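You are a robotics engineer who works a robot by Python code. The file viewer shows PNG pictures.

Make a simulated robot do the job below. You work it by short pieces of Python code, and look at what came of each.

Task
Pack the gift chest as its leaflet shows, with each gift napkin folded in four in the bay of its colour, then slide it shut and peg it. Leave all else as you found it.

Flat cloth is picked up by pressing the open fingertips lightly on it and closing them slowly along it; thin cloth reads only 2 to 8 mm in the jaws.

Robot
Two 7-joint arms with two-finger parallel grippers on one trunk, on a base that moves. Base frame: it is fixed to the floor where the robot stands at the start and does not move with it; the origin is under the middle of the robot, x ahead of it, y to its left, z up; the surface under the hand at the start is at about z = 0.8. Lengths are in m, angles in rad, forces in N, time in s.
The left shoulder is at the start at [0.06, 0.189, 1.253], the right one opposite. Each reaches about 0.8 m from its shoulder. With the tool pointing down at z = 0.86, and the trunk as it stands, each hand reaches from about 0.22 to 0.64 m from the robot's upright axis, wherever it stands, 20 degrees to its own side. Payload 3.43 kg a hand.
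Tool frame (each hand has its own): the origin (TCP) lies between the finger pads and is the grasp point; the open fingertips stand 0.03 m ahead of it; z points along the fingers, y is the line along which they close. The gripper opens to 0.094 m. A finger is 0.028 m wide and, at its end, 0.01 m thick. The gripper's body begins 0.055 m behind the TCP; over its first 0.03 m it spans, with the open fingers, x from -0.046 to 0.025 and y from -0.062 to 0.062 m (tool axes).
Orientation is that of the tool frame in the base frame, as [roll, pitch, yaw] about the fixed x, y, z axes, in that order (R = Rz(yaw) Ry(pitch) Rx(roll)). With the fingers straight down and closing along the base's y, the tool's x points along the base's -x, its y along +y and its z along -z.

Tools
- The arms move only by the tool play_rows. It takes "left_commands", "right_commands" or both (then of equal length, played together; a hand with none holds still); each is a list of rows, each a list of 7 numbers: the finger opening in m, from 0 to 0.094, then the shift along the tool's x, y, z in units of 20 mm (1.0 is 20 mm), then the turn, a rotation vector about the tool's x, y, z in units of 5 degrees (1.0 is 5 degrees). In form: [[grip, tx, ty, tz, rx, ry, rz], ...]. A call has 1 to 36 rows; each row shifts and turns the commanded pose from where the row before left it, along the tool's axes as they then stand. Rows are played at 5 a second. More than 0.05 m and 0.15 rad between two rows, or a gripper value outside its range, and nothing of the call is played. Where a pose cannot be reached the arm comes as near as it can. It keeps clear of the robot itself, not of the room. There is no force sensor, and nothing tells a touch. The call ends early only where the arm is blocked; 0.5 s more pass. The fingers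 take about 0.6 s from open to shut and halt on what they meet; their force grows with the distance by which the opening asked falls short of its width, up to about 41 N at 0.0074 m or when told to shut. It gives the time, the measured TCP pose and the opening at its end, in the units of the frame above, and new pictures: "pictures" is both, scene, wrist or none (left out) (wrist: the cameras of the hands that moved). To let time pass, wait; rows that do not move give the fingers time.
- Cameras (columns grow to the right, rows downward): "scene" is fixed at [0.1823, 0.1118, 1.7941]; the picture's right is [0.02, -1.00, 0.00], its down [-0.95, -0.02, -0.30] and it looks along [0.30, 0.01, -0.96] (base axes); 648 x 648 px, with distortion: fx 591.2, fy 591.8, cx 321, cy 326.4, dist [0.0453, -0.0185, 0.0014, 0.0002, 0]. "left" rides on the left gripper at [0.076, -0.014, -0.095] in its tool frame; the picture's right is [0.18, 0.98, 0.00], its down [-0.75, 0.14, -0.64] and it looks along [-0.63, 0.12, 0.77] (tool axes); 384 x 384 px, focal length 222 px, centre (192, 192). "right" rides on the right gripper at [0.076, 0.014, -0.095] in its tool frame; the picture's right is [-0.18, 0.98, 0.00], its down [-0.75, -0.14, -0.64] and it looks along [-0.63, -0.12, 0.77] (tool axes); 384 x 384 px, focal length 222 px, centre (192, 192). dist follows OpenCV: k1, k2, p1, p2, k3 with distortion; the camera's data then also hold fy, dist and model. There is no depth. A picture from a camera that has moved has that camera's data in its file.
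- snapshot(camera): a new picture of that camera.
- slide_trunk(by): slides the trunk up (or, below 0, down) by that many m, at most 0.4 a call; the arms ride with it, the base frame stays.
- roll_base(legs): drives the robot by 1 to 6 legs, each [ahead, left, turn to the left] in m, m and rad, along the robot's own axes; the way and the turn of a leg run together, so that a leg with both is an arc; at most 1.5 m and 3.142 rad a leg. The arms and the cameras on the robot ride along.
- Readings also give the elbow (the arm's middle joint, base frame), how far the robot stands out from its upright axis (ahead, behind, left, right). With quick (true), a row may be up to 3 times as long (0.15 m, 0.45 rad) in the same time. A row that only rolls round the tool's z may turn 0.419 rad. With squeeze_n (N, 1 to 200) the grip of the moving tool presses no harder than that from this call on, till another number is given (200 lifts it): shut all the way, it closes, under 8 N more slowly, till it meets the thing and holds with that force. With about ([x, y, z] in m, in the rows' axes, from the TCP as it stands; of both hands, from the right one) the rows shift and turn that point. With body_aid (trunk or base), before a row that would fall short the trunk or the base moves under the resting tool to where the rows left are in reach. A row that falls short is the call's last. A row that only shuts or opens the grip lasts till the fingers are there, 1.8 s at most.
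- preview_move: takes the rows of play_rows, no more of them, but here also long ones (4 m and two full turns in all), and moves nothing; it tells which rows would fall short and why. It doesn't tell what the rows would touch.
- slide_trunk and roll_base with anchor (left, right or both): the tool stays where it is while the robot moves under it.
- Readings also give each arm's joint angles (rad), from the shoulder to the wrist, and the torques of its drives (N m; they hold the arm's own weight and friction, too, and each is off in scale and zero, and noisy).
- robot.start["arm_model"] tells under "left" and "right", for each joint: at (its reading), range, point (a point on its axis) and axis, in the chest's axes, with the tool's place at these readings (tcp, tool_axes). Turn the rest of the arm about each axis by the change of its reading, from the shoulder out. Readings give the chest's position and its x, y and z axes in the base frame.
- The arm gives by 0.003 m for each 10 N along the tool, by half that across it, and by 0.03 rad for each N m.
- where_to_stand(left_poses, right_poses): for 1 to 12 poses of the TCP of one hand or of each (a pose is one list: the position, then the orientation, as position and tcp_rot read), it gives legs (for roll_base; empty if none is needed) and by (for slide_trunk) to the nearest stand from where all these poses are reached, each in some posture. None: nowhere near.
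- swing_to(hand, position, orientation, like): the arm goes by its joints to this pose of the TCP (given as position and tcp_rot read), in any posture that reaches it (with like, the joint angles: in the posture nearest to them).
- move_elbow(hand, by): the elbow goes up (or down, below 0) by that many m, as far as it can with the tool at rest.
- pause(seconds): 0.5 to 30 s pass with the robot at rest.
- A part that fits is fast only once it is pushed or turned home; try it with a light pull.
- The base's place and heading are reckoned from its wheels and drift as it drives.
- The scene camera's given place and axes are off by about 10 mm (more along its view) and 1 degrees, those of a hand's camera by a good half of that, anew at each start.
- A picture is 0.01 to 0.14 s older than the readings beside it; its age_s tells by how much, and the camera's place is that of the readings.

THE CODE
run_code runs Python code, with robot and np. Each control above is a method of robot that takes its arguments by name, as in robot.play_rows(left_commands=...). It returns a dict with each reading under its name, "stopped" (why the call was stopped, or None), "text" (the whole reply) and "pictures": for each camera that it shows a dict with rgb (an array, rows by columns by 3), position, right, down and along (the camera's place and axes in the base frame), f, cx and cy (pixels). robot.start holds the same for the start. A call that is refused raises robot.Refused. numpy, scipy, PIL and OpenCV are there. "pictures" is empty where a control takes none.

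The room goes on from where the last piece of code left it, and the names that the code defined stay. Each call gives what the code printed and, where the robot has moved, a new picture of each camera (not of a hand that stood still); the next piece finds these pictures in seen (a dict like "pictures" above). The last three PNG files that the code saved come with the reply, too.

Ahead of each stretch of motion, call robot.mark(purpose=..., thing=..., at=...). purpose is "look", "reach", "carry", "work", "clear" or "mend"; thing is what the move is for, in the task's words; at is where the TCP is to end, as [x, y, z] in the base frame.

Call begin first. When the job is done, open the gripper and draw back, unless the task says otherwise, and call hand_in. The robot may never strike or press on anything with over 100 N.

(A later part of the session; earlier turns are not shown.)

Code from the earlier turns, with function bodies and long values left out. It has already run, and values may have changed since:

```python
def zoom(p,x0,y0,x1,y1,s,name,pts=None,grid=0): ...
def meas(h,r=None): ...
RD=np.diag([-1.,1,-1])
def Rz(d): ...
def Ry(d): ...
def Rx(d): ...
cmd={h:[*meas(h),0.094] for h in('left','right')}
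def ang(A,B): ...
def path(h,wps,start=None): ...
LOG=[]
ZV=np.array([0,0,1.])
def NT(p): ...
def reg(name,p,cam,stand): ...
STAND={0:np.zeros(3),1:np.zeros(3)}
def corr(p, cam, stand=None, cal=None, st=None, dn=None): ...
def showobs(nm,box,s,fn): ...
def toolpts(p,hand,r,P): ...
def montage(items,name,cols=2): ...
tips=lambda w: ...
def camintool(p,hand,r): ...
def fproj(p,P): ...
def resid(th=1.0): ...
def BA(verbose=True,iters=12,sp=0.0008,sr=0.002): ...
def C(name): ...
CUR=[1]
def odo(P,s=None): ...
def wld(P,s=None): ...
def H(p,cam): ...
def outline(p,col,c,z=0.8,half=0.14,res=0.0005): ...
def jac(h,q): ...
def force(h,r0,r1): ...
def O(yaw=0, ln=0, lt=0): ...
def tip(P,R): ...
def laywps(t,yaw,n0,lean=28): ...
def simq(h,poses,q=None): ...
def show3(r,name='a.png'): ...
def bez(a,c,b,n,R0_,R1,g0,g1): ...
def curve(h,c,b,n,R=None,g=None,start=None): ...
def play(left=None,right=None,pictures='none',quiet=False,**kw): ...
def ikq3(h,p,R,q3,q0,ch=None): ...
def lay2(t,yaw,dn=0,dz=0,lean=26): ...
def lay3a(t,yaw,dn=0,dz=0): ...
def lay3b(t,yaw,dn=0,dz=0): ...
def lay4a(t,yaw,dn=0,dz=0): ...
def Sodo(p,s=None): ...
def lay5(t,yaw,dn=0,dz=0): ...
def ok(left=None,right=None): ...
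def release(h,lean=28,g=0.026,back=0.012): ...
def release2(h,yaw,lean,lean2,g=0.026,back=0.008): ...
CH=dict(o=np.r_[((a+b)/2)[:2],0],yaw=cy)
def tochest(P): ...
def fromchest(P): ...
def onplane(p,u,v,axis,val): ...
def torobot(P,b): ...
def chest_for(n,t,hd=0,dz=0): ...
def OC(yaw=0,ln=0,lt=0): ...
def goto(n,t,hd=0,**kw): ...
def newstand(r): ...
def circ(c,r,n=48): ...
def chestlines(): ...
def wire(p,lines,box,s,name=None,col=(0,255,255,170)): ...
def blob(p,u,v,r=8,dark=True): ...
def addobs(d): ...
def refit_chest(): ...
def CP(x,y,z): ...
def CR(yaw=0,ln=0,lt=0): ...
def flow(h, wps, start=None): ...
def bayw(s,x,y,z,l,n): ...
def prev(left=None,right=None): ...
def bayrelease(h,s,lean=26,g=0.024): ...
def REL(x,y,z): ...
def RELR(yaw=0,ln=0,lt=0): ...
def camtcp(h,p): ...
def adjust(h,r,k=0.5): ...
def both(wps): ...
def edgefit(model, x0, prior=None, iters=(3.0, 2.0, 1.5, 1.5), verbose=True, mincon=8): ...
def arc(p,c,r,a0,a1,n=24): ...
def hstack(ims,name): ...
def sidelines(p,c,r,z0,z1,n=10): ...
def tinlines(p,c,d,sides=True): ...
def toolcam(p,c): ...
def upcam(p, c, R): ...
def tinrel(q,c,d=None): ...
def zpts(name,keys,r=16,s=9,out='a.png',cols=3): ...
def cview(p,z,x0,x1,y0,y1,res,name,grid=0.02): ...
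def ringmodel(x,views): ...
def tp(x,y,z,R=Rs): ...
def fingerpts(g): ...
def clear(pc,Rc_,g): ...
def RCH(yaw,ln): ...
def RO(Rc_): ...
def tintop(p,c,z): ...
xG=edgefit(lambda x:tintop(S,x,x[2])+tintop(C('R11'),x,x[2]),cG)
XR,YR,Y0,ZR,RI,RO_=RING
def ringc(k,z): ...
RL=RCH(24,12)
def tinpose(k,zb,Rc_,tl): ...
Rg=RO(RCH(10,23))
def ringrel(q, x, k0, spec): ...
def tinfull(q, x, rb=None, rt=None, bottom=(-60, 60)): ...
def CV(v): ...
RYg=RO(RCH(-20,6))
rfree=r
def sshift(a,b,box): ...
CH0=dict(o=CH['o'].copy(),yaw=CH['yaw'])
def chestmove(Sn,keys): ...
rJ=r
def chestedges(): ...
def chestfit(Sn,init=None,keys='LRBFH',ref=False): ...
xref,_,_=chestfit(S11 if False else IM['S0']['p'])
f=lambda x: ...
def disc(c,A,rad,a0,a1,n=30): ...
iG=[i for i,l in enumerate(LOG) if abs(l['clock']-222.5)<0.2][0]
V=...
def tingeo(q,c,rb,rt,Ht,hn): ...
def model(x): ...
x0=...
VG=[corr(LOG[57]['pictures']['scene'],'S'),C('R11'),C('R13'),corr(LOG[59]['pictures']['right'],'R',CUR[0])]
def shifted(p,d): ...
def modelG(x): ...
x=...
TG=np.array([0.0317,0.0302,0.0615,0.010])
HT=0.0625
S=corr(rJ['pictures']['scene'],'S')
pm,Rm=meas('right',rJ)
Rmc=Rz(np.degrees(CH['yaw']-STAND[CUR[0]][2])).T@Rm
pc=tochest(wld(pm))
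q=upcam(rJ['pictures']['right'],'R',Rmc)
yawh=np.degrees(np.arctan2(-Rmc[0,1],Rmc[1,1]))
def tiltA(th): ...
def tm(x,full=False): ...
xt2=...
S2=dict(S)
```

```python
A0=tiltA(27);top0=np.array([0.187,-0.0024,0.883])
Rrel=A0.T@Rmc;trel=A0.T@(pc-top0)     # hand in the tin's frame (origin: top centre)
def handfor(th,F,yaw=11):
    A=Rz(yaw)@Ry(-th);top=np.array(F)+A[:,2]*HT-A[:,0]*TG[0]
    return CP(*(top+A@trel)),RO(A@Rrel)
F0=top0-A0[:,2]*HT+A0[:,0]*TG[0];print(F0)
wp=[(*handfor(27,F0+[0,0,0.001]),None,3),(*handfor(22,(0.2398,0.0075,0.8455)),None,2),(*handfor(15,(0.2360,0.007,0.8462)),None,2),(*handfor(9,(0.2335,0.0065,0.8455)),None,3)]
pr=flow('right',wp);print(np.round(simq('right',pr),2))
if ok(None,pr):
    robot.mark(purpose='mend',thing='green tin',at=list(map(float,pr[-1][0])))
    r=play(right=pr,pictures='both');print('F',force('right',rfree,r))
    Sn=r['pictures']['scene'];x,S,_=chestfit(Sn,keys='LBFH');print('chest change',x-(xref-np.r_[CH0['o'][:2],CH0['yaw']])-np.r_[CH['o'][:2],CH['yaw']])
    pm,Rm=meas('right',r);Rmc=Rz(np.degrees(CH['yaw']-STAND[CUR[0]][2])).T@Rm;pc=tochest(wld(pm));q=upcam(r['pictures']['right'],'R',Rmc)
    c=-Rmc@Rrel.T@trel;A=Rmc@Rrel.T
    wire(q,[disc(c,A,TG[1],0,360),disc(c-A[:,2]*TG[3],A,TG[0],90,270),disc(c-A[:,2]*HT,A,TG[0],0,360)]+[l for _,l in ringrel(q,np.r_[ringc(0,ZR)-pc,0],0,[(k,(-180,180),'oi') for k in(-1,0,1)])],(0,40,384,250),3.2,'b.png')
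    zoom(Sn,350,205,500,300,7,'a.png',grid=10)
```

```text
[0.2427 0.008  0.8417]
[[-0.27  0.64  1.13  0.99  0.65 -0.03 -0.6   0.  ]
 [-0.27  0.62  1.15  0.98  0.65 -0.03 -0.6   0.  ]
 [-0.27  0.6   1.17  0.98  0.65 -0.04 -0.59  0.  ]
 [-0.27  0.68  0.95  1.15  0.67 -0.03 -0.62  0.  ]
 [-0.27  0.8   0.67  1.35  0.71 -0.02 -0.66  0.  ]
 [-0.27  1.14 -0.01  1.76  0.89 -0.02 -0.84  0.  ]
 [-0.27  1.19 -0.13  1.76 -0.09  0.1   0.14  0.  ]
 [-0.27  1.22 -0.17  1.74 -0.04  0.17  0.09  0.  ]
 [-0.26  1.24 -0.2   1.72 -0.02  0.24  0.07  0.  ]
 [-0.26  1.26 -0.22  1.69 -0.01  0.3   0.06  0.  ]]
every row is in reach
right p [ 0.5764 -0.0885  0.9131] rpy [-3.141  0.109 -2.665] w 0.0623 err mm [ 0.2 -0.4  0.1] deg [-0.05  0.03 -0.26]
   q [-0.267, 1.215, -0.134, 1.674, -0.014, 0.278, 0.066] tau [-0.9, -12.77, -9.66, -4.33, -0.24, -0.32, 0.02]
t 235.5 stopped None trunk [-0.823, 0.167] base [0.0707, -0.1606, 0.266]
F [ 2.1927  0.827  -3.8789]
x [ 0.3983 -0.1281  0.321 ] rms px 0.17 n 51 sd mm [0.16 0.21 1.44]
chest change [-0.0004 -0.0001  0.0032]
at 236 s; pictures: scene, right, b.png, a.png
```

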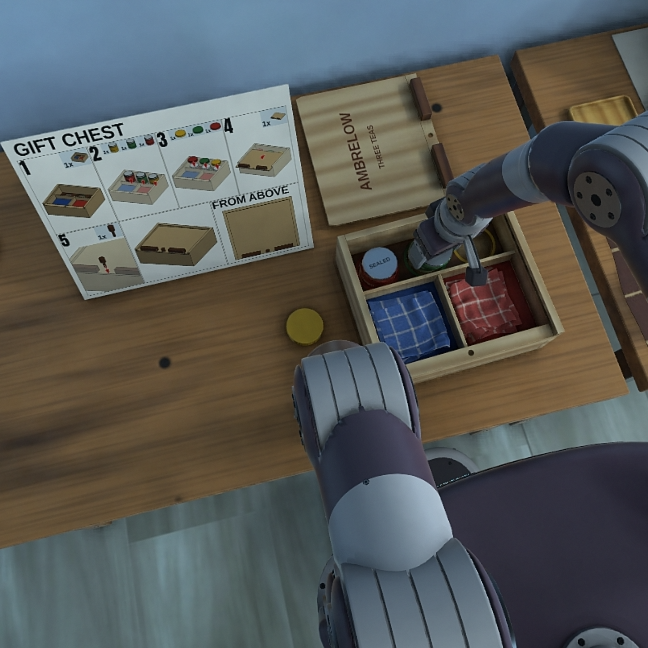

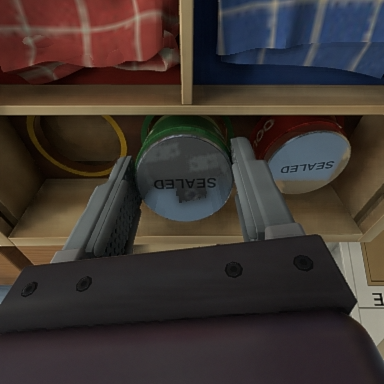

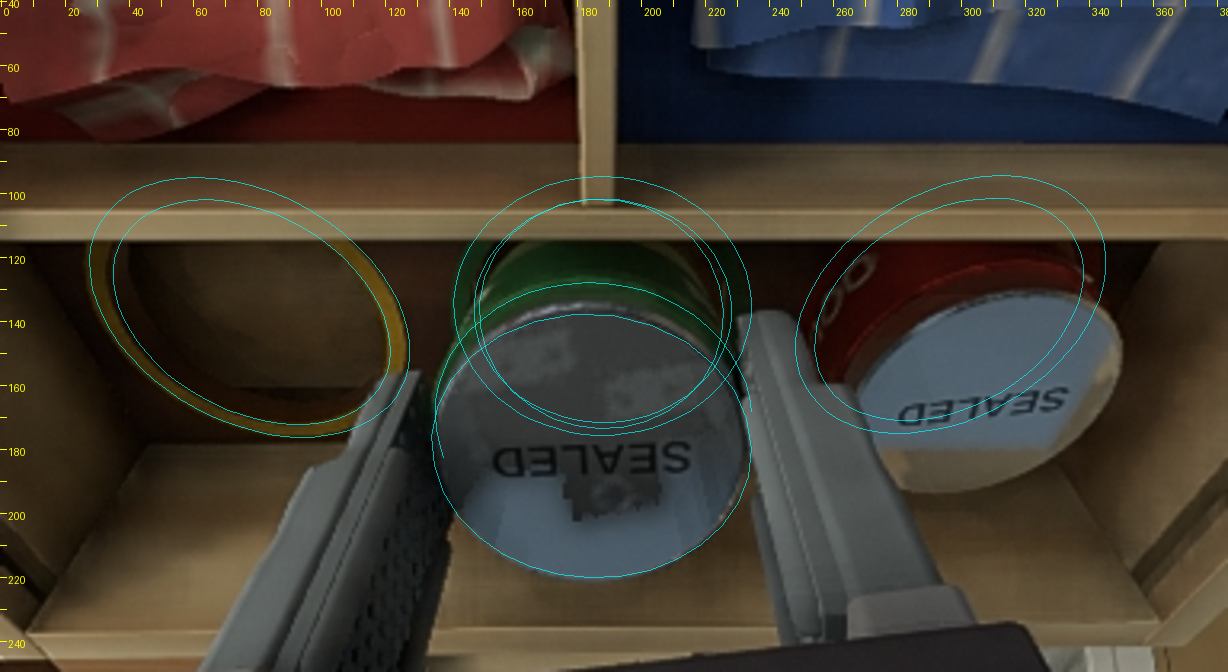

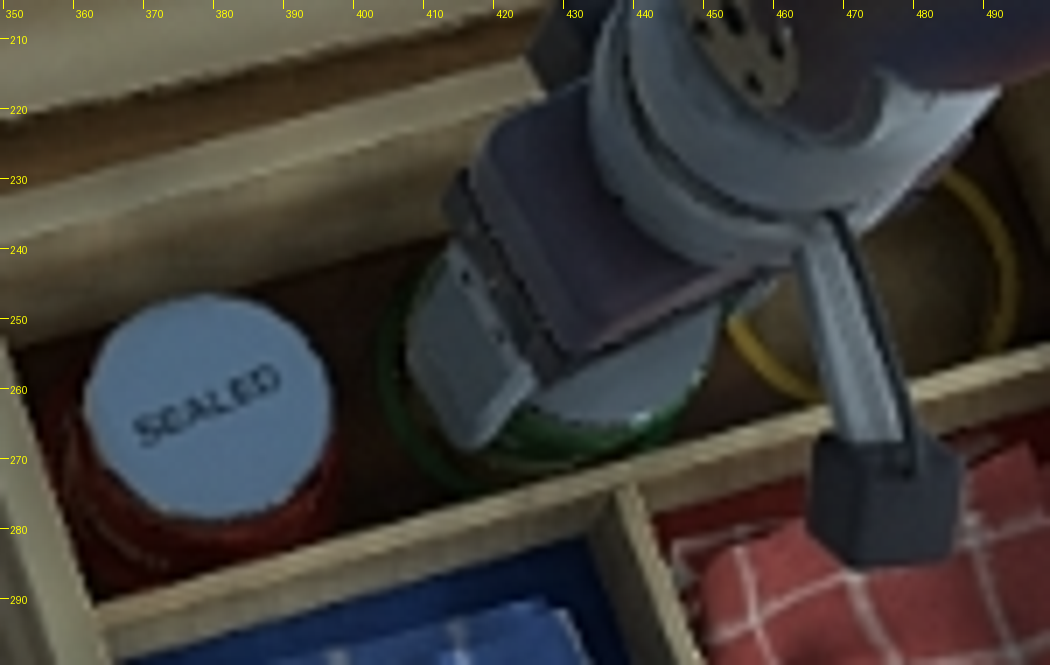

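```python
q2=dict(q);q2['rgb']=np.clip(q['rgb'].astype(float)*2.2,0,255).astype(np.uint8)
def tm(x):
    A=tiltA(np.degrees(x[3]));c=x[:3]
    return [(q2,disc(c,A,TG[1]-0.0004,-75,75)),(q2,disc(c,A,TG[1],125,235)),(q2,disc(c-A[:,2]*TG[3],A,TG[1],130,230)),(q2,disc(c-A[:,2]*TG[2],A,TG[0],120,155,8)),(q2,disc(c-A[:,2]*TG[2],A,TG[0],205,240,8))]
for th0 in(14,17,20):
    xt2=edgefit(tm,np.r_[c+[0.001,0,0],np.radians(th0)],iters=(3,2,1.5,1.2),mincon=4)
    A=tiltA(np.degrees(xt2[3]));top=pc+xt2[:3]
    print('tilt',np.degrees(xt2[3]),'top',top,'tool',Rmc.T@xt2[:3],'far bottom',top-A[:,2]*HT+A[:,0]*TG[0],'near bottom',top-A[:,2]*HT-A[:,0]*TG[0])
spec=[(-1,(-105,10),'oi'),(-1,(60,115),'oi')]
x0=np.r_[ringc(0,ZR)-pc,0];xr_=edgefit(lambda x:ringrel(q2,x,0,spec),x0,prior=lambda y:np.array([y[3]/0.002,(y[2]-x0[2])/0.0005]),iters=(3,2,1.5,1.5),mincon=4);print('ring off',xr_-x0)
hstack([wire(q2,[l for p,l in tm(xt2)],(120,100,250,230),7),wire(q2,[],(120,100,250,230),7)],'a.png')
```

```text
x [ 0.0044  0.0004 -0.0132  0.2547] rms px 0.63 n 79 sd mm [0.15 0.08 0.18 3.14]
tilt 14.593877075175067 top [ 0.1948 -0.0025  0.8999] tool [-0.003  -0.0005  0.0136] far bottom [0.2405 0.0061 0.8474] near bottom [ 0.1802 -0.0053  0.8315]
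x [ 0.0047  0.0004 -0.0135  0.2624] rms px 0.66 n 77 sd mm [0.15 0.08 0.18 3.05]
tilt 15.036483282701296 top [ 0.1951 -0.0025  0.8996] tool [-0.0032 -0.0005  0.014 ] far bottom [0.2412 0.0062 0.8474] near bottom [ 0.181  -0.0052  0.831 ]
x [ 0.0057  0.0001 -0.0152  0.3794] rms px 0.57 n 62 sd mm [0.2  0.08 0.33 3.95]
tilt 21.73927211435528 top [ 0.1962 -0.0028  0.8979] tool [-0.004  -0.001   0.0157] far bottom [0.2478 0.007  0.8516] near bottom [ 0.19   -0.004   0.8281]
x [ 0.0108  0.0029 -0.0707  0.    ] rms px 0.28 n 58 sd mm [0.36 0.19 0.32 2.  ]
ring off [-0.0009 -0.0004  0.001   0.    ]
at 236 s; pictures: a.png
```

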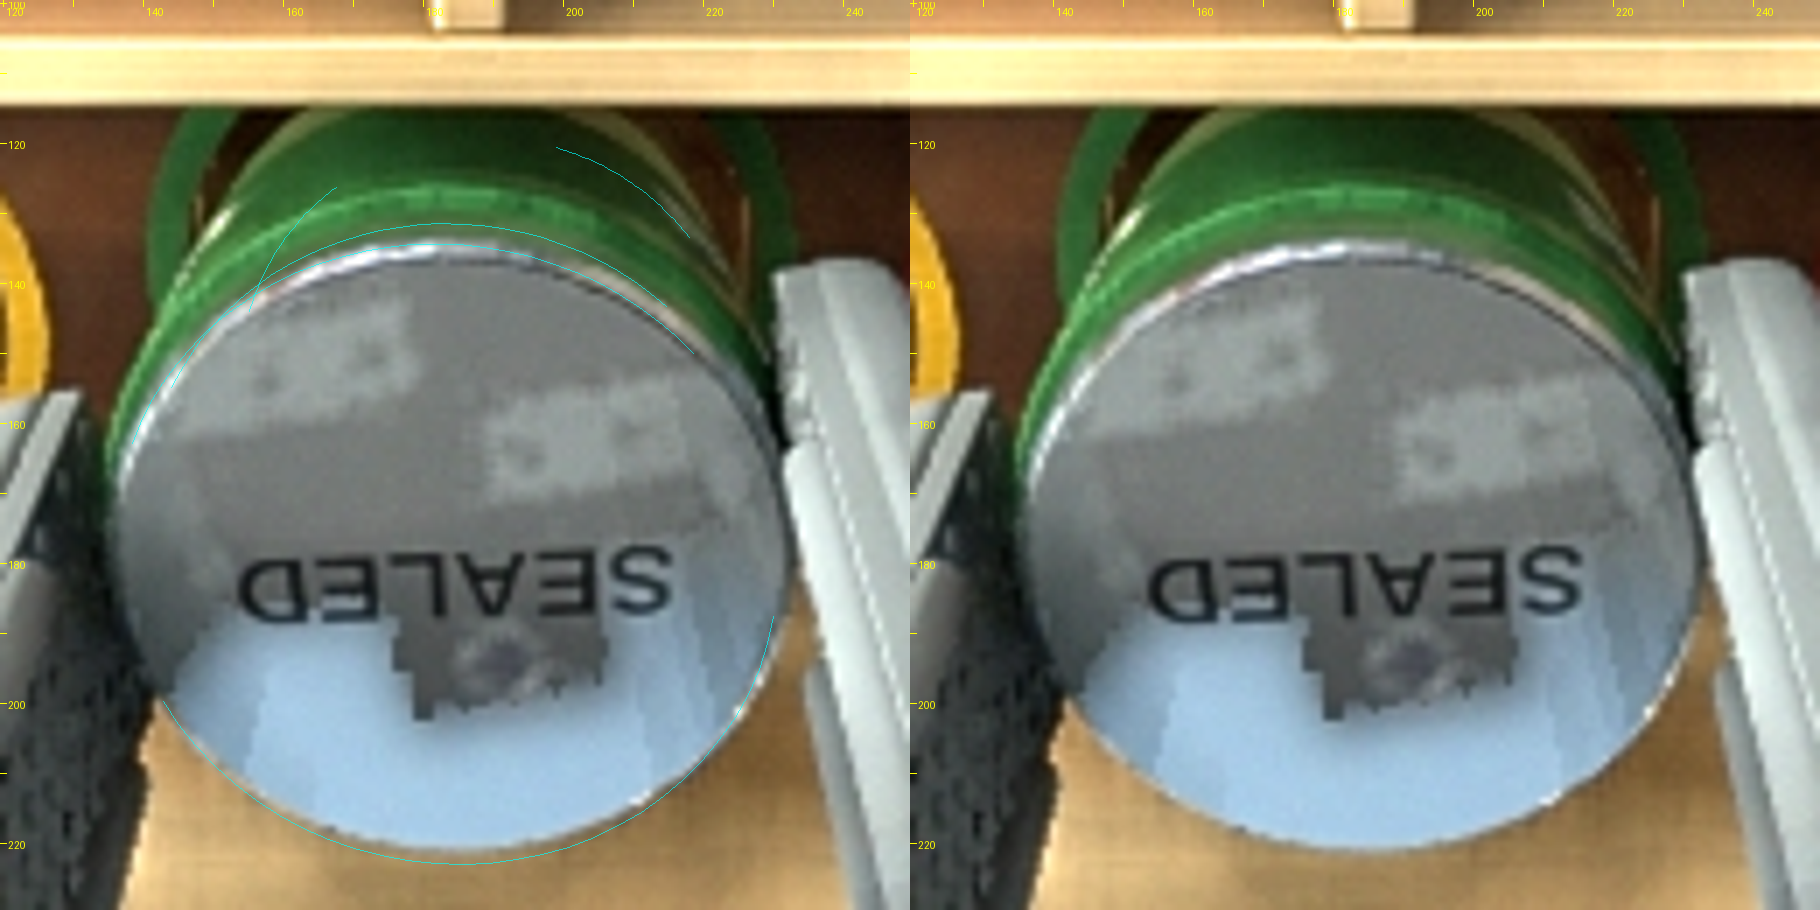

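```python
A0=tiltA(14.6);top0=np.array([0.1948,-0.0025,0.8999]);Rrel=A0.T@Rmc;trel=A0.T@(pc-top0)
r0=r
wp=[(*handfor(11,(0.2335,0.0061,0.8468)),None,2),(*handfor(7.5,(0.2305,0.0060,0.8445)),None,2),(*handfor(6,(0.2308,0.0060,0.837)),None,2),(*handfor(2.5,(0.2318,0.0061,0.826)),None,2)]
pr=flow('right',wp);pr2=flow('right',[(*handfor(0,(0.2322,0.0061,0.8095)),None,4)],start=pr[-1]);print(np.round(simq('right',pr+pr2)[::3],2))
if ok(None,pr+pr2):
    robot.mark(purpose='mend',thing='green tin',at=list(map(float,pr2[-1][0])))
    r=play(right=pr,pictures='wrist');F=force('right',r0,r);print('F',F);rm=r
    if r['ok'] and np.linalg.norm(F)<5 and meas('right',r)[0][2]-cmd['right'][0][2]<0.003:
        r=play(right=pr2,pictures='both');print('F',force('right',r0,r))
    pm,Rm=meas('right',r);Rmc=Rz(np.degrees(CH['yaw']-STAND[CUR[0]][2])).T@Rm;pc=tochest(wld(pm));q=upcam(r['pictures']['right'],'R',Rmc)
    c=-Rmc@Rrel.T@trel;A=Rmc@Rrel.T;print('top',pc+c)
    wire(q,[disc(c,A,TG[1],0,360),disc(c-A[:,2]*TG[3],A,TG[0],90,270)]+[l for _,l in ringrel(q,np.r_[ringc(0,ZR)-pc,0],0,[(k,(-180,180),'oi') for k in(-1,0,1)])],(0,40,384,250),3.2,'b.png')
```

```text
[[-0.27  1.23 -0.16  1.65 -0.01  0.33  0.06  0.  ]
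 [-0.27  1.28 -0.2   1.57  0.    0.5   0.05  0.  ]
 [-0.27  1.35 -0.2   1.46  0.01  0.61  0.04  0.  ]
 [-0.26  1.41 -0.19  1.33  0.01  0.72  0.04  0.  ]]
every row is in reach
right p [ 0.5824 -0.0837  0.9005] rpy [ 3.14  -0.096 -2.661] w 0.0623 err mm [ 0.9  0.6 -0.4] deg [ 0.24 -0.27 -0.03]
   q [-0.264, 1.363, -0.19, 1.408, 0.01, 0.653, 0.04] tau [-1.38, -11.88, -8.11, -2.85, -0.06, 0.63, 0.0]
t 237.5 stopped None trunk [-0.827, 0.163] base [0.0707, -0.1606, 0.266]
F [ 4.5482 -0.0212 -1.3625]
right p [ 0.5851 -0.0828  0.8856] rpy [ 3.14  -0.145 -2.664] w 0.0623 err mm [ 0.3 -0.1 -0.3] deg [ 0.1   0.   -0.21]
   q [-0.264, 1.45, -0.204, 1.286, 0.012, 0.75, 0.04] tau [-1.04, -12.95, -9.48, -3.65, -0.19, 0.18, 0.0]
t 238.5 stopped None trunk [-0.827, 0.163] base [0.0707, -0.1606, 0.266]
F [ 2.2765  0.2979 -2.0075]
top [ 0.2014 -0.0001  0.8717]
at 238 s; pictures: scene, right, b.png
```

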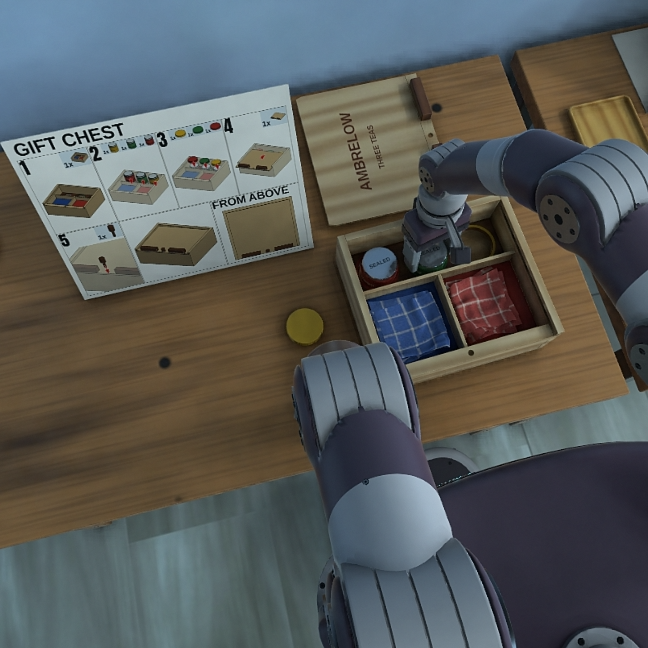

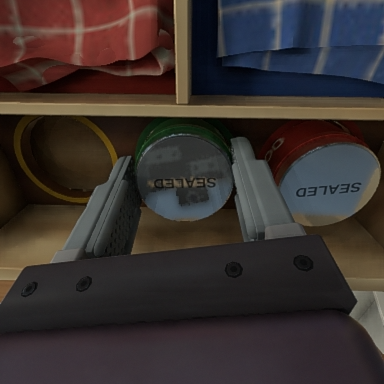

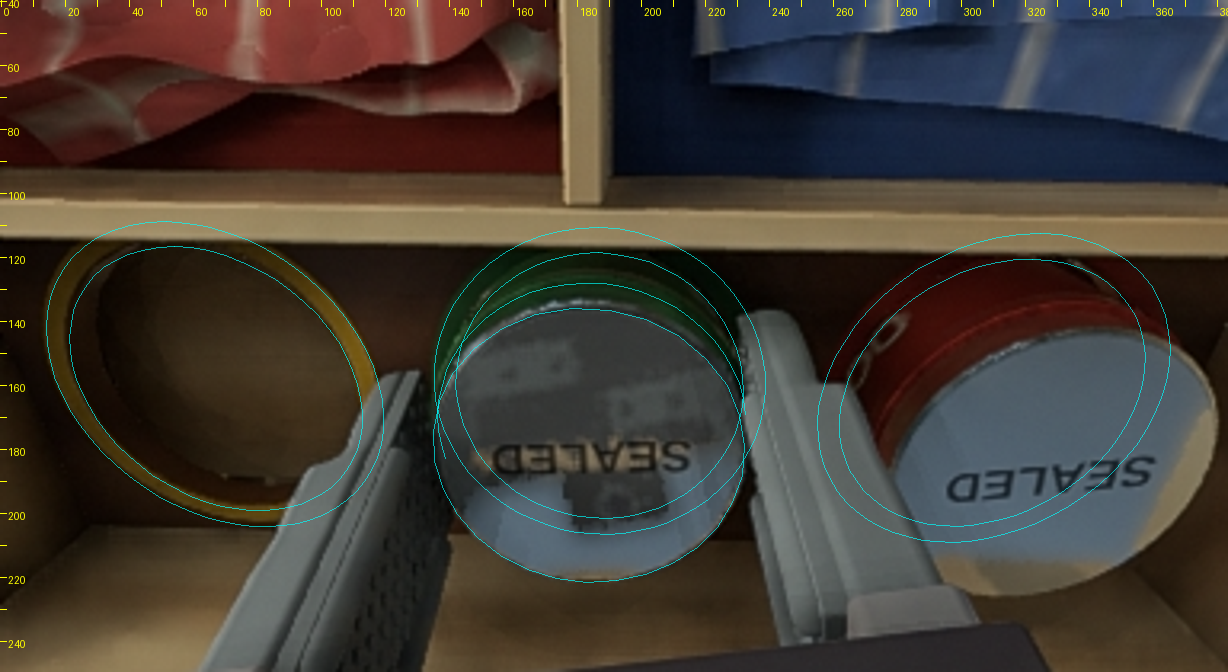

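```python
Sn=r['pictures']['scene'];x,S,_=chestfit(Sn,keys='LRBFH');x=x-(xref-np.r_[CH0['o'][:2],CH0['yaw']]);CH['o']=np.r_[x[:2],0];CH['yaw']=x[2];print('chest',NT(CH['o']-CH0['o']),np.degrees(CH['yaw']-CH0['yaw']))
pm,Rm=meas('right',r);Rmc=Rz(np.degrees(CH['yaw']-STAND[CUR[0]][2])).T@Rm;pc=tochest(wld(pm));q=upcam(r['pictures']['right'],'R',Rmc)
x0=np.r_[ringc(0,ZR)-pc,0];xr_=edgefit(lambda x:ringrel(q,x,0,[(-1,(-170,30),'oi'),(-1,(90,170),'oi')]),x0,prior=lambda y:np.array([y[3]/0.002]),iters=(3,2,1.5,1.5),mincon=4);print('ring off',xr_-x0)
c0=ringc(1,0.8713)-pc
xx=edgefit(lambda x:tingeo(q,x,*TG)[:3],c0,iters=(4,3,2,1.5));print('red top (right cam) from ring centre',xx-(xr_[:3]+[0,YR,0]))
xx=edgefit(lambda x:[(S,arc(S,fromchest(np.r_[x,0.8713]),TG[1]-0.0004,-170,170,40))],ringc(1,0)[:2]);print('red top (scene)',xx-ringc(1,0)[:2])
for i in(51,58,59,60):
    q_=upcam(LOG[i]['pictures']['left'],'L',RL);edgefit(lambda x:tingeo(q_,x,*TG)[:(6 if i<59 else 3)],np.array([0.0105,0.0048,-0.0102]),iters=(2,1.5,1.5))
ql=upcam(rJ['pictures']['left'],'L',RYg);xy=edgefit(lambda x:tingeo(ql,x,*TG),np.array([0.007,0.002,-0.013]),iters=(2,1.5,1.5));print(RYg.T@xy)
```

```text
x [ 0.3983 -0.1281  0.3199] rms px 0.15 n 65 sd mm [0.16 0.18 1.27]
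chest [0.0116 0.0001 0.    ] 1.5070934743753845
x [ 0.0001  0.0001 -0.0442  0.    ] rms px 0.31 n 79 sd mm [0.21 0.18 0.22 2.  ]
ring off [-0.0014 -0.0007 -0.      0.    ]
x [ 0.0026  0.088  -0.0136] rms px 0.48 n 61 sd mm [0.15 0.18 0.22]
red top (right cam) from ring centre [ 0.0025 -0.001   0.0306]
x [0.2036 0.0871] rms px 0.44 n 40 sd mm [0.21 0.2 ]
red top (scene) [ 0.0015 -0.0022]
x [ 0.0101  0.0047 -0.0103] rms px 0.33 n 87 sd mm [0.11 0.08 0.13]
x [ 0.0098  0.0042 -0.0099] rms px 0.3 n 92 sd mm [0.11 0.08 0.14]
x [ 0.009   0.0045 -0.0096] rms px 0.39 n 61 sd mm [0.2  0.13 0.19]
x [ 0.0089  0.0046 -0.0096] rms px 0.4 n 59 sd mm [0.2  0.13 0.19]
x [ 0.0076  0.0021 -0.013 ] rms px 0.45 n 105 sd mm [0.12 0.07 0.15]
[-0.006   0.0027  0.0137]
at 238 s; pictures: none, as the robot has not moved
```

```python
p0=cmd['right'][0]-ZV*0.001
pr=path('right',[dict(p=p0,g=0.073,n=2),dict(n=1)])
pr+=flow('right',[(p0+ZV*0.03,None,0.073,2),(p0+ZV*0.08,RO(RCH(8,-3)),0.075,3),(CP(0.13,-0.30,1.03),RO(RCH(0,6)),0.078,7)],start=pr[-1])
pY=cmd['left'][0]+np.array([0.0076-0.0022,0.0021+0.0002,-0.005])
pl=path('left',[dict(p=pY,n=3),dict(g=0.064,n=2),dict(g=0.055,n=2),dict(n=1)])
if ok(pl,pr):
    robot.mark(purpose='clear',thing='green tin',at=list(map(float,pr[-1][0])))
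    r=play(left=pl,right=pr,pictures='both')
    ql=upcam(r['pictures']['left'],'L',RYg);xy=edgefit(lambda x:tingeo(ql,x,*TG),np.array([0.0022,0,-0.008]),iters=(3,2,1.5,1.5));tinY=RYg.T@xy;print(tinY)
    wire(ql,[l for _,l in tingeo(ql,xy,*TG)],(110,70,270,230),6,'l.png')
    Sn=r['pictures']['scene'];x,S,_=chestfit(Sn,keys='LRBFH');x=x-(xref-np.r_[CH0['o'][:2],CH0['yaw']]);print('chest change',x-np.r_[CH['o'][:2],CH['yaw']])
    for psi in(-32,-36,-40):
        Rc_=RCH(psi,6);pc=ringc(-1,0.8713)-Rc_@tinY;print(psi,[clear(pc,Rc_,g).tolist() for g in(0.0626,0.067)])
```

```text
every row is in reach
Traceback (most recent call last):
  File "code128", line 8, in <module>
    r=play(left=pl,right=pr,pictures='both')
  File "code34", line 10, in play
    r=robot.play_rows(pictures=pictures if j==n else 'none',**a,**kw)
Refused: row 13 steps farther than a row can; nothing moved
at 238 s; pictures: scene
```

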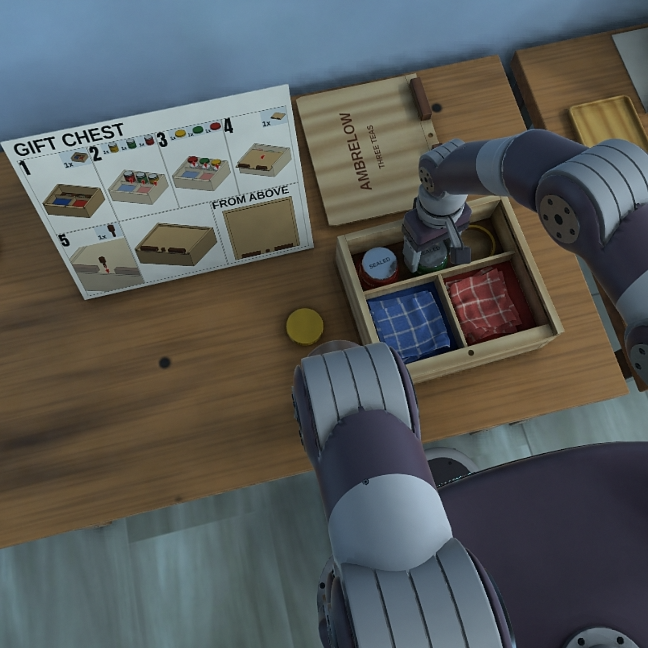

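```python
def flow2(h,wps,start=None,vmax=0.046,wmax=0.14):
    wps=[list(w) for w in wps];a=start or cmd[h]
    for it in range(60):
        P=flow(h,[tuple(w) for w in wps],start);Q=[a]+P
        bad=[i for i in range(len(P)) if np.linalg.norm(Q[i+1][0]-Q[i][0])>vmax or ang(Q[i+1][1],Q[i][1])>wmax]
        if not bad: return P
        wps[int(np.searchsorted(np.cumsum([w[3] for w in wps]),bad[0]+1))][3]+=1
    raise ValueError('no timing')
pr=path('right',[dict(p=p0,g=0.073,n=2),dict(n=1)])
pr+=flow2('right',[(p0+ZV*0.03,None,0.073,2),(p0+ZV*0.08,RO(RCH(8,-3)),0.075,3),(CP(0.14,-0.25,1.025),RO(RCH(1,5)),0.078,7),(CP(0.13,-0.30,1.03),RO(RCH(0,6)),0.078,2)],start=pr[-1])
if ok(pl,pr):
    robot.mark(purpose='clear',thing='green tin',at=list(map(float,pr[-1][0])))
    r=play(left=pl,right=pr,pictures='both')
    ql=upcam(r['pictures']['left'],'L',RYg);xy=edgefit(lambda x:tingeo(ql,x,*TG),np.array([0.0022,0,-0.008]),iters=(3,2,1.5,1.5));tinY=RYg.T@xy;print(tinY)
    wire(ql,[l for _,l in tingeo(ql,xy,*TG)],(110,70,270,230),6,'l.png')
    Sn=r['pictures']['scene'];x,S,_=chestfit(Sn,keys='LRBFH');x=x-(xref-np.r_[CH0['o'][:2],CH0['yaw']]);print('chest change',x-np.r_[CH['o'][:2],CH['yaw']])
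    for psi in(-32,-36,-40):
        Rc_=RCH(psi,6);pc=ringc(-1,0.8713)-Rc_@tinY;print(psi,[clear(pc,Rc_,g).tolist() for g in(0.0626,0.067)])
```

```text
every row is in reach
left p [0.315  0.0863 0.8689] rpy [-3.137  0.096  3.052] w 0.0626 err mm [ 2.9 -1.5 -0.4] deg [-0.22  0.52 -0.33]
   q [-0.042, 0.18, 1.613, 1.311, -0.557, -0.063, 0.246] tau [-0.44, -6.91, -6.19, -0.36, 0.06, -0.19, -0.03]
right p [ 0.6012 -0.3938  1.0295] rpy [ 3.141  0.103 -2.852] w 0.0775 err mm [-2.2 -3.6 -0.5] deg [ 0.    0.1  -0.08]
   q [0.449, 0.829, -0.073, 1.887, 0.117, 0.408, -0.579] tau [-0.98, -11.02, -9.12, -4.8, -0.16, -0.17, -0.01]
t 243.2 stopped None trunk [-0.827, 0.163] base [0.0707, -0.1607, 0.266]
x [ 0.0009 -0.0001 -0.0081] rms px 0.41 n 90 sd mm [0.1  0.07 0.13]
[-0.     -0.      0.0082]
x [ 0.3981 -0.1281  0.3192] rms px 0.16 n 68 sd mm [0.14 0.18 1.2 ]
chest change [-0.0002 -0.     -0.0007]
-32 [[1.7, 7.2, 3.4], [-0.1, 6.0, 2.3]]
-36 [[2.8, 5.1, 1.3], [1.0, 3.8, 0.0]]
-40 [[4.0, 3.1, -0.6], [2.3, 1.7, -1.0]]
at 243 s; pictures: scene, right, left, l.png
```

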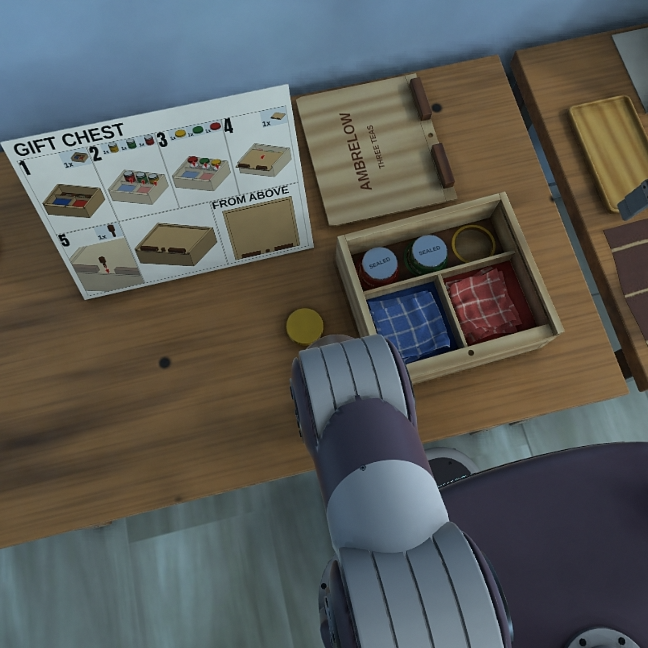

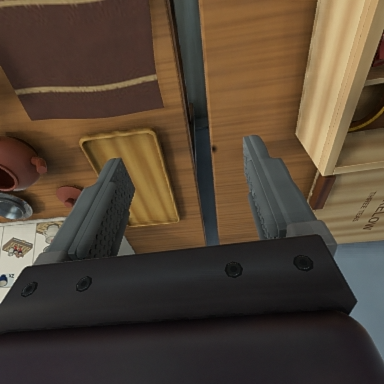

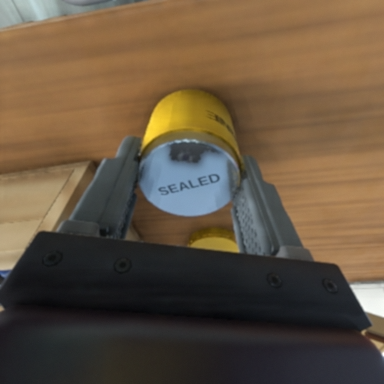

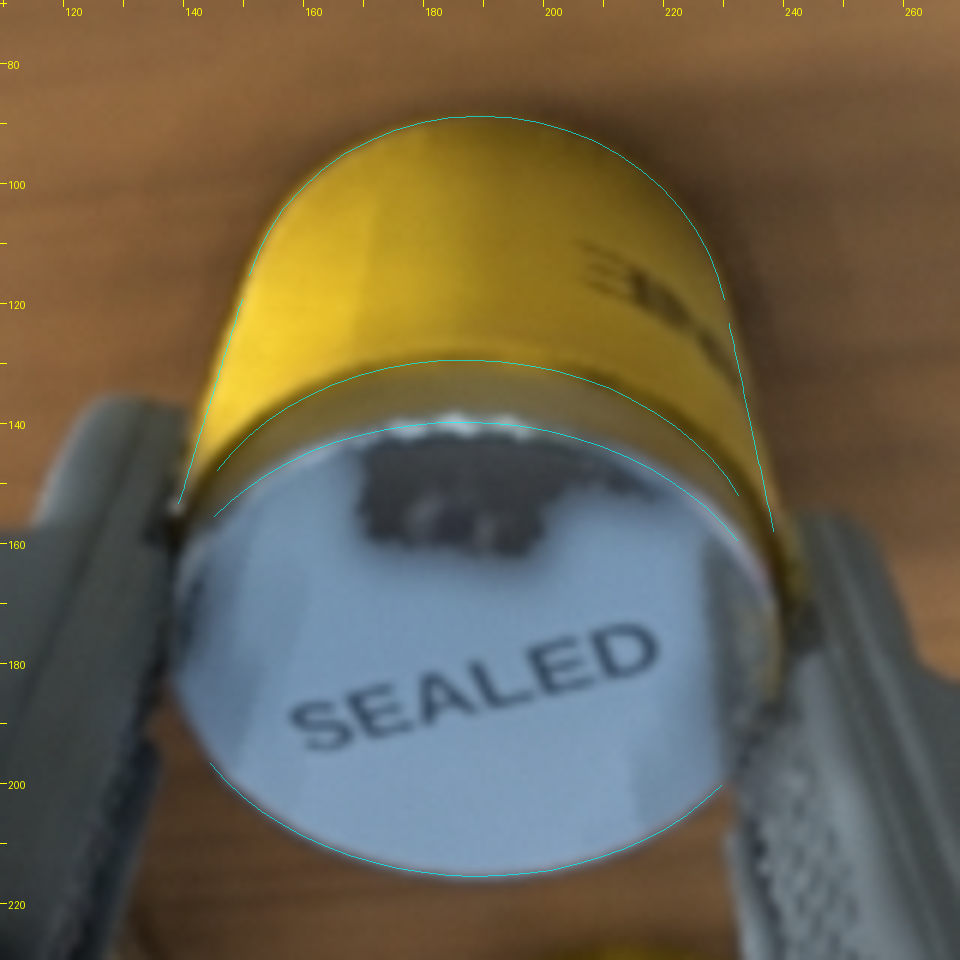

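```python
RY=RCH(-35,6);p0=cmd['left'][0]
pl=flow2('left',[(p0+ZV*0.05,None,None,2),(CP(0.02,0.19,0.997),RO(RCH(-25,6)),None,3),(tinpose(-1,0.922,RY,tinY),RO(RY),None,8),(tinpose(-1,0.866,RY,tinY),RO(RY),None,3),(tinpose(-1,0.8545,RY,tinY),RO(RY),None,2)])
print(np.round(simq('left',pl)[::2],2));print([np.round(tochest(wld(p+R@tinY))-[0,0,HT],3).tolist() for p,R,g in pl])
if ok(pl):
    robot.mark(purpose='carry',thing='yellow tin',at=list(map(float,pl[-1][0])))
    r=play(left=pl,pictures='both');rfree=r
    def hcam(r,h):
        pm,Rm=meas(h,r);Rmc=Rz(np.degrees(CH['yaw']-STAND[CUR[0]][2])).T@Rm;return upcam(r['pictures'][h],h[0].upper(),Rmc),tochest(wld(pm)),Rmc
    q,pc,Rmc=hcam(r,'left');x0=np.r_[ringc(-1,ZR)-pc,0]
    wire(q,[l for _,l in ringrel(q,x0,-1,[(k,(-180,180),'oi') for k in(-1,0,1)])+tingeo(q,Rmc@tinY,*TG)]+[tochest(l)-pc for l in chestlines()[:4]],(0,0,384,240),3.2,'l.png')
```

```text
[[-0.04  0.1   1.55  1.44 -0.57 -0.06  0.26  0.  ]
 [-0.08  0.09  1.21  1.78 -0.61 -0.05  0.32  0.  ]
 [-0.23  0.35  0.61  2.11 -0.65 -0.03  0.47  0.  ]
 [-0.37  0.51  0.43  2.01  0.1   0.09 -0.18  0.  ]
 [-0.49  0.65  0.36  1.74 -0.    0.29  0.01  0.  ]
 [-0.57  0.86  0.24  1.42 -0.01  0.52  0.07  0.  ]
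 [-0.62  1.09  0.11  1.1  -0.01  0.74  0.08  0.  ]
 [-0.64  1.22  0.04  0.93 -0.01  0.85  0.06  0.  ]
 [-0.64  1.31  0.05  0.87 -0.01  0.81  0.06  0.  ]
 [-0.64  1.38  0.05  0.81 -0.01  0.8   0.06  0.  ]]
[[-0.011, 0.241, 0.824], [-0.011, 0.241, 0.849], [-0.006, 0.232, 0.88], [0.007, 0.212, 0.912], [0.021, 0.19, 0.926], [0.036, 0.165, 0.926], [0.056, 0.135, 0.926], [0.079, 0.1, 0.926], [0.103, 0.062, 0.926], [0.127, 0.025, 0.925], [0.151, -0.01, 0.925], [0.171, -0.041, 0.924], [0.187, -0.066, 0.924], [0.198, -0.082, 0.923], [0.202, -0.088, 0.922], [0.202, -0.088, 0.909], [0.202, -0.088, 0.884], [0.202, -0.088, 0.866], [0.202, -0.088, 0.858], [0.202, -0.088, 0.855]]
left hand would fall short: row 7, 8, 9, 10, 11, 12, 13, 14, 15 (row 7: the arm can't take that pose from this posture; short by 0.009 m and 0.0 rad; another posture of the arm reaches the last pose; with body_aid the robot looks for a place from which the rows are in reach)
at 243 s; pictures: scene
```

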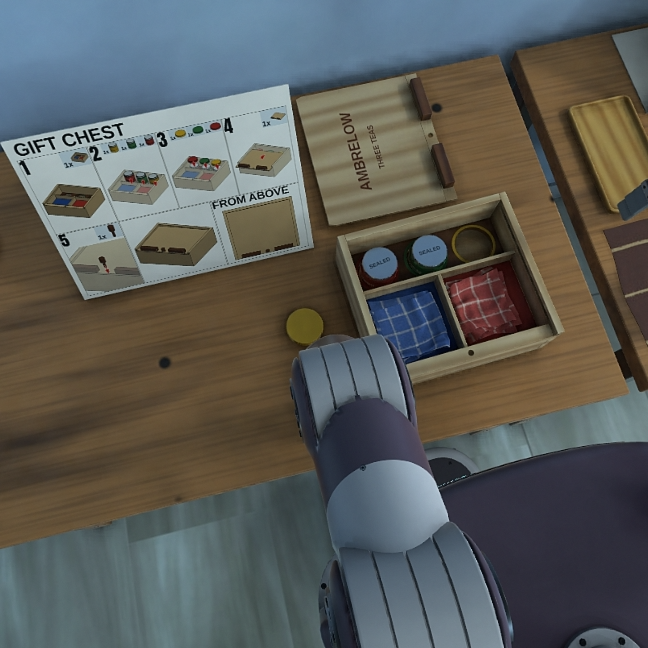

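```python
import io,contextlib
def okq(pl=None,pr=None):
    with contextlib.redirect_stdout(io.StringIO()): t=prev(left=pl,right=pr)['text']
    return ('every row' in t),t
def pY_(x,y,yaw,ln,lt,n1=3):
    return flow2('left',[(p0+ZV*0.05+CV((0.3*(x+0.011),0,0)),None,None,2),(CP(x,y,0.997),RO(Ry(-ln)@Rx(lt)@Rz(yaw)@RD),None,n1),(tinpose(-1,0.922,RY,tinY),RO(RY),None,8),(tinpose(-1,0.866,RY,tinY),RO(RY),None,3),(tinpose(-1,0.8545,RY,tinY),RO(RY),None,2)])
for x,y,yaw,ln,lt in[(0.05,0.21,-25,6,0),(0.05,0.21,-25,2,-2),(0.08,0.21,-25,4,-1),(0.03,0.2,-25,0,0),(0.05,0.21,-25,3,-5),(0.08,0.22,-25,0,0)]:
    pl=pY_(x,y,yaw,ln,lt);o,t=okq(pl);print((x,y,yaw,ln,lt),o,len(pl),'' if o else t[:90]);print(np.round(simq('left',pl)[:9,[2,4,5]].T,2))
```

```text
(0.05, 0.21, -25, 6, 0) True 20 
[[ 1.49  1.31  1.08  0.94  0.9   0.88  0.84  0.79  0.73]
 [-0.58 -0.62 -0.63 -0.03 -0.14 -0.1  -0.07 -0.06 -0.05]
 [-0.06 -0.06 -0.03  0.06  0.14  0.19  0.25  0.33  0.41]]
(0.05, 0.21, -25, 2, -2) False 20 left hand would fall short: row 5, 7, 8, 9, 10, 11, 12, 13, 14 (row 5: the arm can't take 
[[ 1.49  1.31  0.95  0.38 -0.08 -0.22 -0.22 -0.22 -0.22]
 [-0.58 -0.62 -0.68 -0.8  -2.56 -2.83 -2.83 -2.83 -2.83]
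 [-0.06 -0.06 -0.05 -0.04 -0.05 -0.1  -0.15 -0.21 -0.28]]
(0.08, 0.21, -25, 4, -1) False 20 left hand would fall short: row 5, 7, 8, 9, 10, 11, 12, 13, 14 (row 5: the arm can't take 
[[ 1.46  1.24  0.88  0.88  0.82  0.79  0.75  0.7   0.65]
 [-0.59 -0.63 -0.68  0.1   0.03  0.02  0.02  0.01  0.  ]
 [-0.06 -0.06 -0.04  0.14  0.25  0.3   0.35  0.41  0.48]]
(0.03, 0.2, -25, 0, 0) True 20 
[[ 1.51  1.35  1.01  0.93  0.89  0.86  0.83  0.78  0.71]
 [-0.58 -0.61 -0.64  0.07  0.    0.01  0.01  0.01  0.01]
 [-0.06 -0.06 -0.03  0.13  0.25  0.28  0.33  0.39  0.47]]
(0.05, 0.21, -25, 3, -5) False 20 left hand would fall short: row 9, 10, 11, 12, 13, 14 (row 9: joint 5 at its end (1 is at 
[[ 1.49  1.31  0.93  0.41 -0.   -0.11 -0.13 -0.22 -0.22]
 [-0.58 -0.62 -0.72 -0.92 -1.68 -2.22 -2.66 -2.83 -2.83]
 [-0.06 -0.06 -0.07 -0.08 -0.08 -0.09 -0.14 -0.2  -0.27]]
(0.08, 0.22, -25, 0, 0) False 21 left hand would fall short: row 4, 5, 6, 7, 8, 9, 10, 11, 12, 13, 14 (row 4: the arm can't
[[ 1.46  1.24  1.31  1.22  1.15  1.12  1.08  1.03  0.97]
 [-0.59 -0.63  0.12  0.03  0.    0.01  0.01  0.01  0.01]
 [-0.06 -0.06  0.18  0.35  0.47  0.5   0.53  0.57  0.61]]
at 243 s; pictures: scene
```

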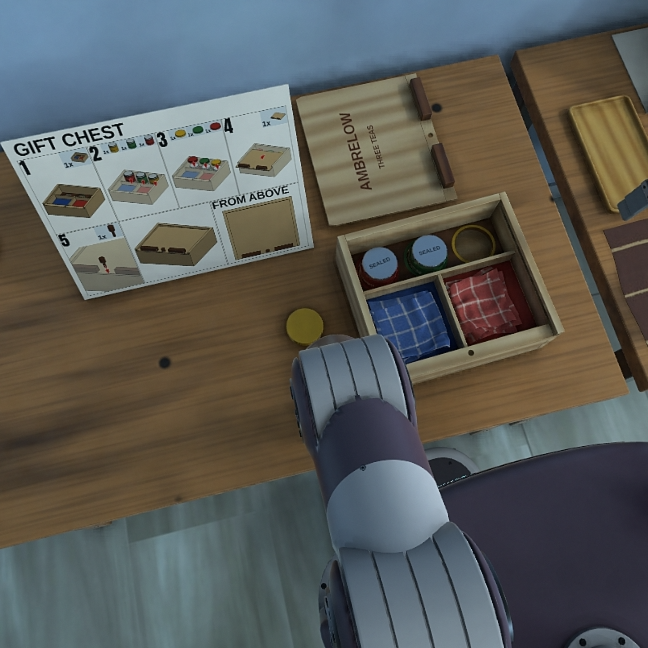

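```python
best=None
for v in[(0.05,0.21,-25,5,2),(0.05,0.21,-25,6,1),(0.05,0.21,-25,6,0)]:
    pl=pY_(*v);o,t=okq(pl);print(v,o)
    if o and best is None: best=pl
pl=best
print([np.round(tochest(wld(p+R@tinY))-[0,0,HT],3).tolist() for p,R,g in pl[:7]])
def hcam(r,h):
    pm,Rm=meas(h,r);Rmc=Rz(np.degrees(CH['yaw']-STAND[CUR[0]][2])).T@Rm;return upcam(r['pictures'][h],h[0].upper(),Rmc),tochest(wld(pm)),Rmc
robot.mark(purpose='carry',thing='yellow tin',at=list(map(float,pl[-1][0])))
r=play(left=pl,pictures='both');rfree=r
q,pc,Rmc=hcam(r,'left');x0=np.r_[ringc(-1,ZR)-pc,0]
wire(q,[l for _,l in ringrel(q,x0,-1,[(k,(-180,180),'oi') for k in(-1,0,1)])+tingeo(q,Rmc@tinY,*TG)]+[np.array([tochest(p) for p in l])-pc for l in chestlines()[:4]],(0,0,384,240),3.2,'l.png')
```

```text
(0.05, 0.21, -25, 5, 2) True
(0.05, 0.21, -25, 6, 1) True
(0.05, 0.21, -25, 6, 0) True
[[-0.003, 0.243, 0.824], [0.007, 0.241, 0.849], [0.02, 0.235, 0.88], [0.035, 0.224, 0.912], [0.051, 0.21, 0.926], [0.068, 0.191, 0.926], [0.087, 0.162, 0.926]]
left p [ 0.6113 -0.1656  0.9239] rpy [-3.14   0.098  2.816] w 0.0626 err mm [ 0.3  0.9 -1.2] deg [ 0.04  0.39 -0.34]
   q [-0.637, 1.361, 0.082, 0.815, -0.005, 0.784, 0.051] tau [-0.44, -17.35, -11.44, -4.14, 0.05, -0.16, -0.04]
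t 248.4 stopped None trunk [-0.827, 0.163] base [0.0707, -0.1606, 0.266]
at 248 s; pictures: scene, left, l.png
```

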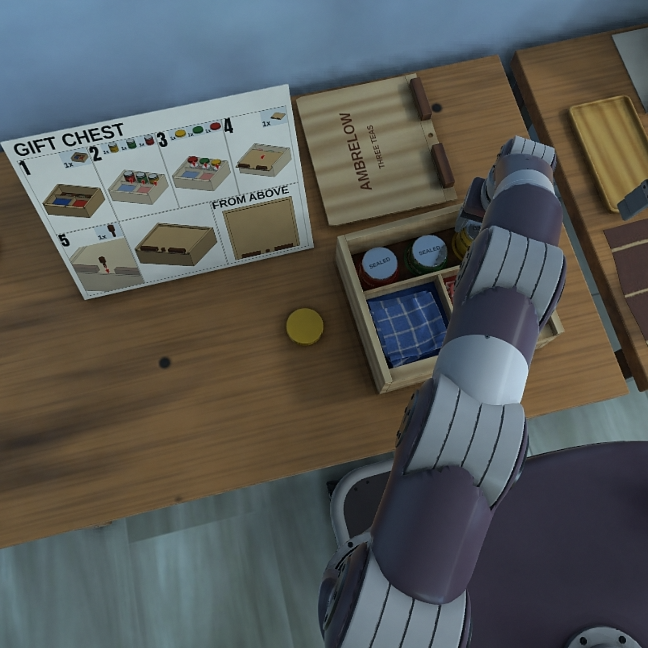

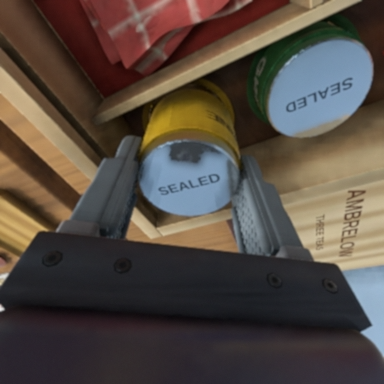

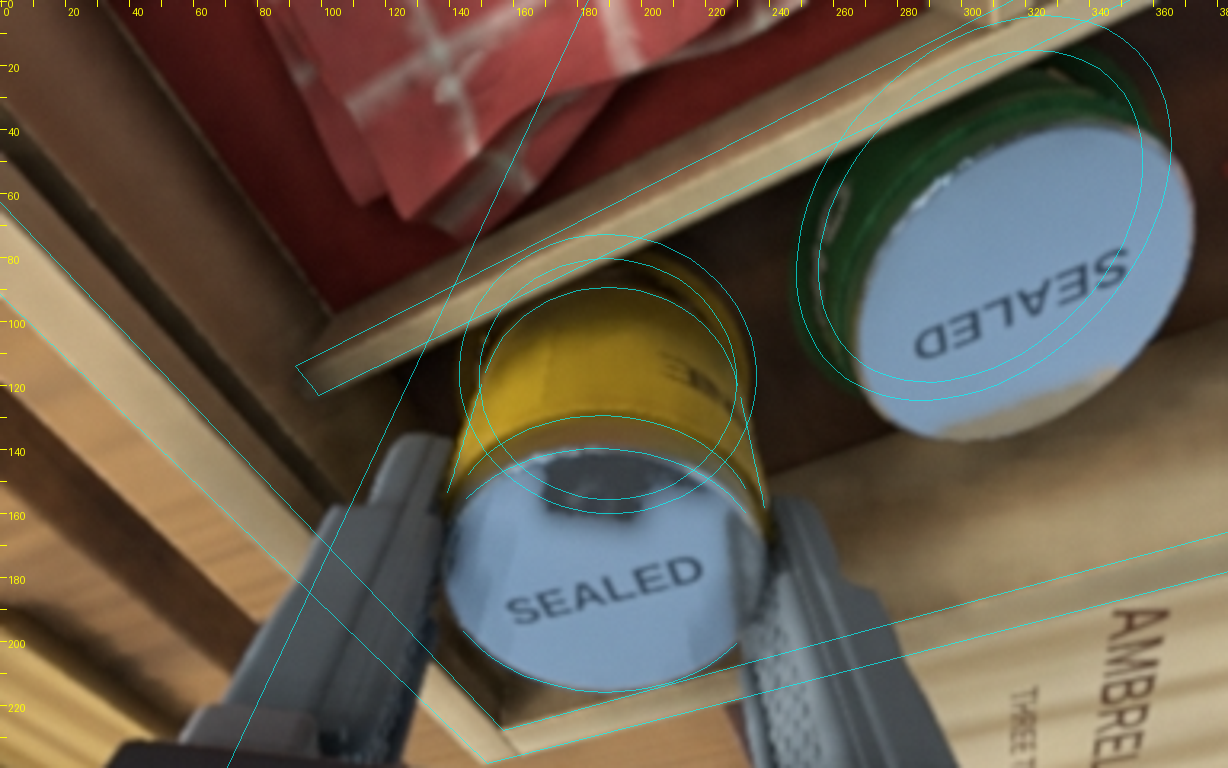

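```python
S=corr(r['pictures']['scene'],'S');S=corr(LOG[-2]['pictures']['scene'],'S')
gx=edgefit(lambda x:[(S,arc(S,fromchest(np.r_[x,0.8713]),TG[1]-0.0004,-170,170,40))],ringc(0,0)[:2]);print('green top (scene) from ring',gx-ringc(0,0)[:2])
q2=dict(q);q2['rgb']=(255*(q['rgb']/255.)**0.6).astype(np.uint8)
def m1(x): return ringrel(q2,x,-1,[(-1,(85,150),'oi'),(0,(-110,-45),'o'),(0,(140,165),'o')])
def m2(x):
    d=x[:3]-ringc(-1,ZR);ln=lambda a,b:(q2,np.linspace(a,b,14)+d)
    return [ln((0.14,-0.1482,0.9053),(0.185,-0.1482,0.9053)),ln((0.135,-0.1362,0.9053),(0.18,-0.1362,0.9053)),ln((0.2565,-0.04,0.9053),(0.2565,0.02,0.9053)),ln((0.245,-0.04,0.9053),(0.245,0.02,0.9053)),ln((0.1,-0.1362,0.844),(0.15,-0.1362,0.844))]
pri=lambda y:np.array([y[3]/0.001,(y[2]-x0[2])/0.0007])
xa=edgefit(m1,x0+[0,-0.001,0,0],prior=pri,iters=(3,2,1.5,1.5),mincon=3);print('rings',xa-x0)
xb_=edgefit(m2,x0+[0,-0.001,0,0],prior=pri,iters=(3,2,1.5,1.5),mincon=3);print('walls',xb_-x0)
xc=edgefit(lambda x:tingeo(q2,x,*TG)[:2]+[(q2,arc(q2,x,TG[1]-0.0002,60,110))],np.r_[gx,0.8713]-pc,iters=(3,2,1.5,1.5));print('green top',xc-(np.r_[gx,0.8713]-pc))
xt=edgefit(lambda x:tingeo(q,x,*TG),Rmc@tinY,iters=(2,1.5,1.5),mincon=5);print('tin',xt-Rmc@tinY,'ring-tin',xa[:3]-xt,xb_[:3]-xt,x0[:3]-xt)
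wire(q2,[l for _,l in m1(xa)+m2(xa)],(0,0,384,240),3.2,'l.png')
```

```text
x [ 0.2013 -0.0016] rms px 0.3 n 40 sd mm [0.21 0.19]
green top (scene) from ring [-0.0008 -0.0021]
x [ 0.0011 -0.0033 -0.0825 -0.0002] rms px 0.44 n 30 sd mm [0.2  0.13 0.5  0.98]
rings [ 0.001  -0.002  -0.     -0.0002]
x [ 0.0025 -0.0038 -0.0843  0.    ] rms px 0.29 n 63 sd mm [0.39 0.24 0.31 1.  ]
walls [ 0.0024 -0.0025 -0.0018  0.    ]
x [-0.0011  0.0846 -0.0492] rms px 0.41 n 53 sd mm [0.23 0.09 0.29]
green top [-0.0003 -0.0009  0.0034]
x [-0.0004  0.     -0.0077] rms px 0.53 n 104 sd mm [0.1  0.08 0.15]
tin [-0.001   0.0005  0.0005] ring-tin [ 0.0015 -0.0033 -0.0748] [ 0.0029 -0.0038 -0.0766] [ 0.0005 -0.0013 -0.0748]
at 248 s; pictures: l.png
```

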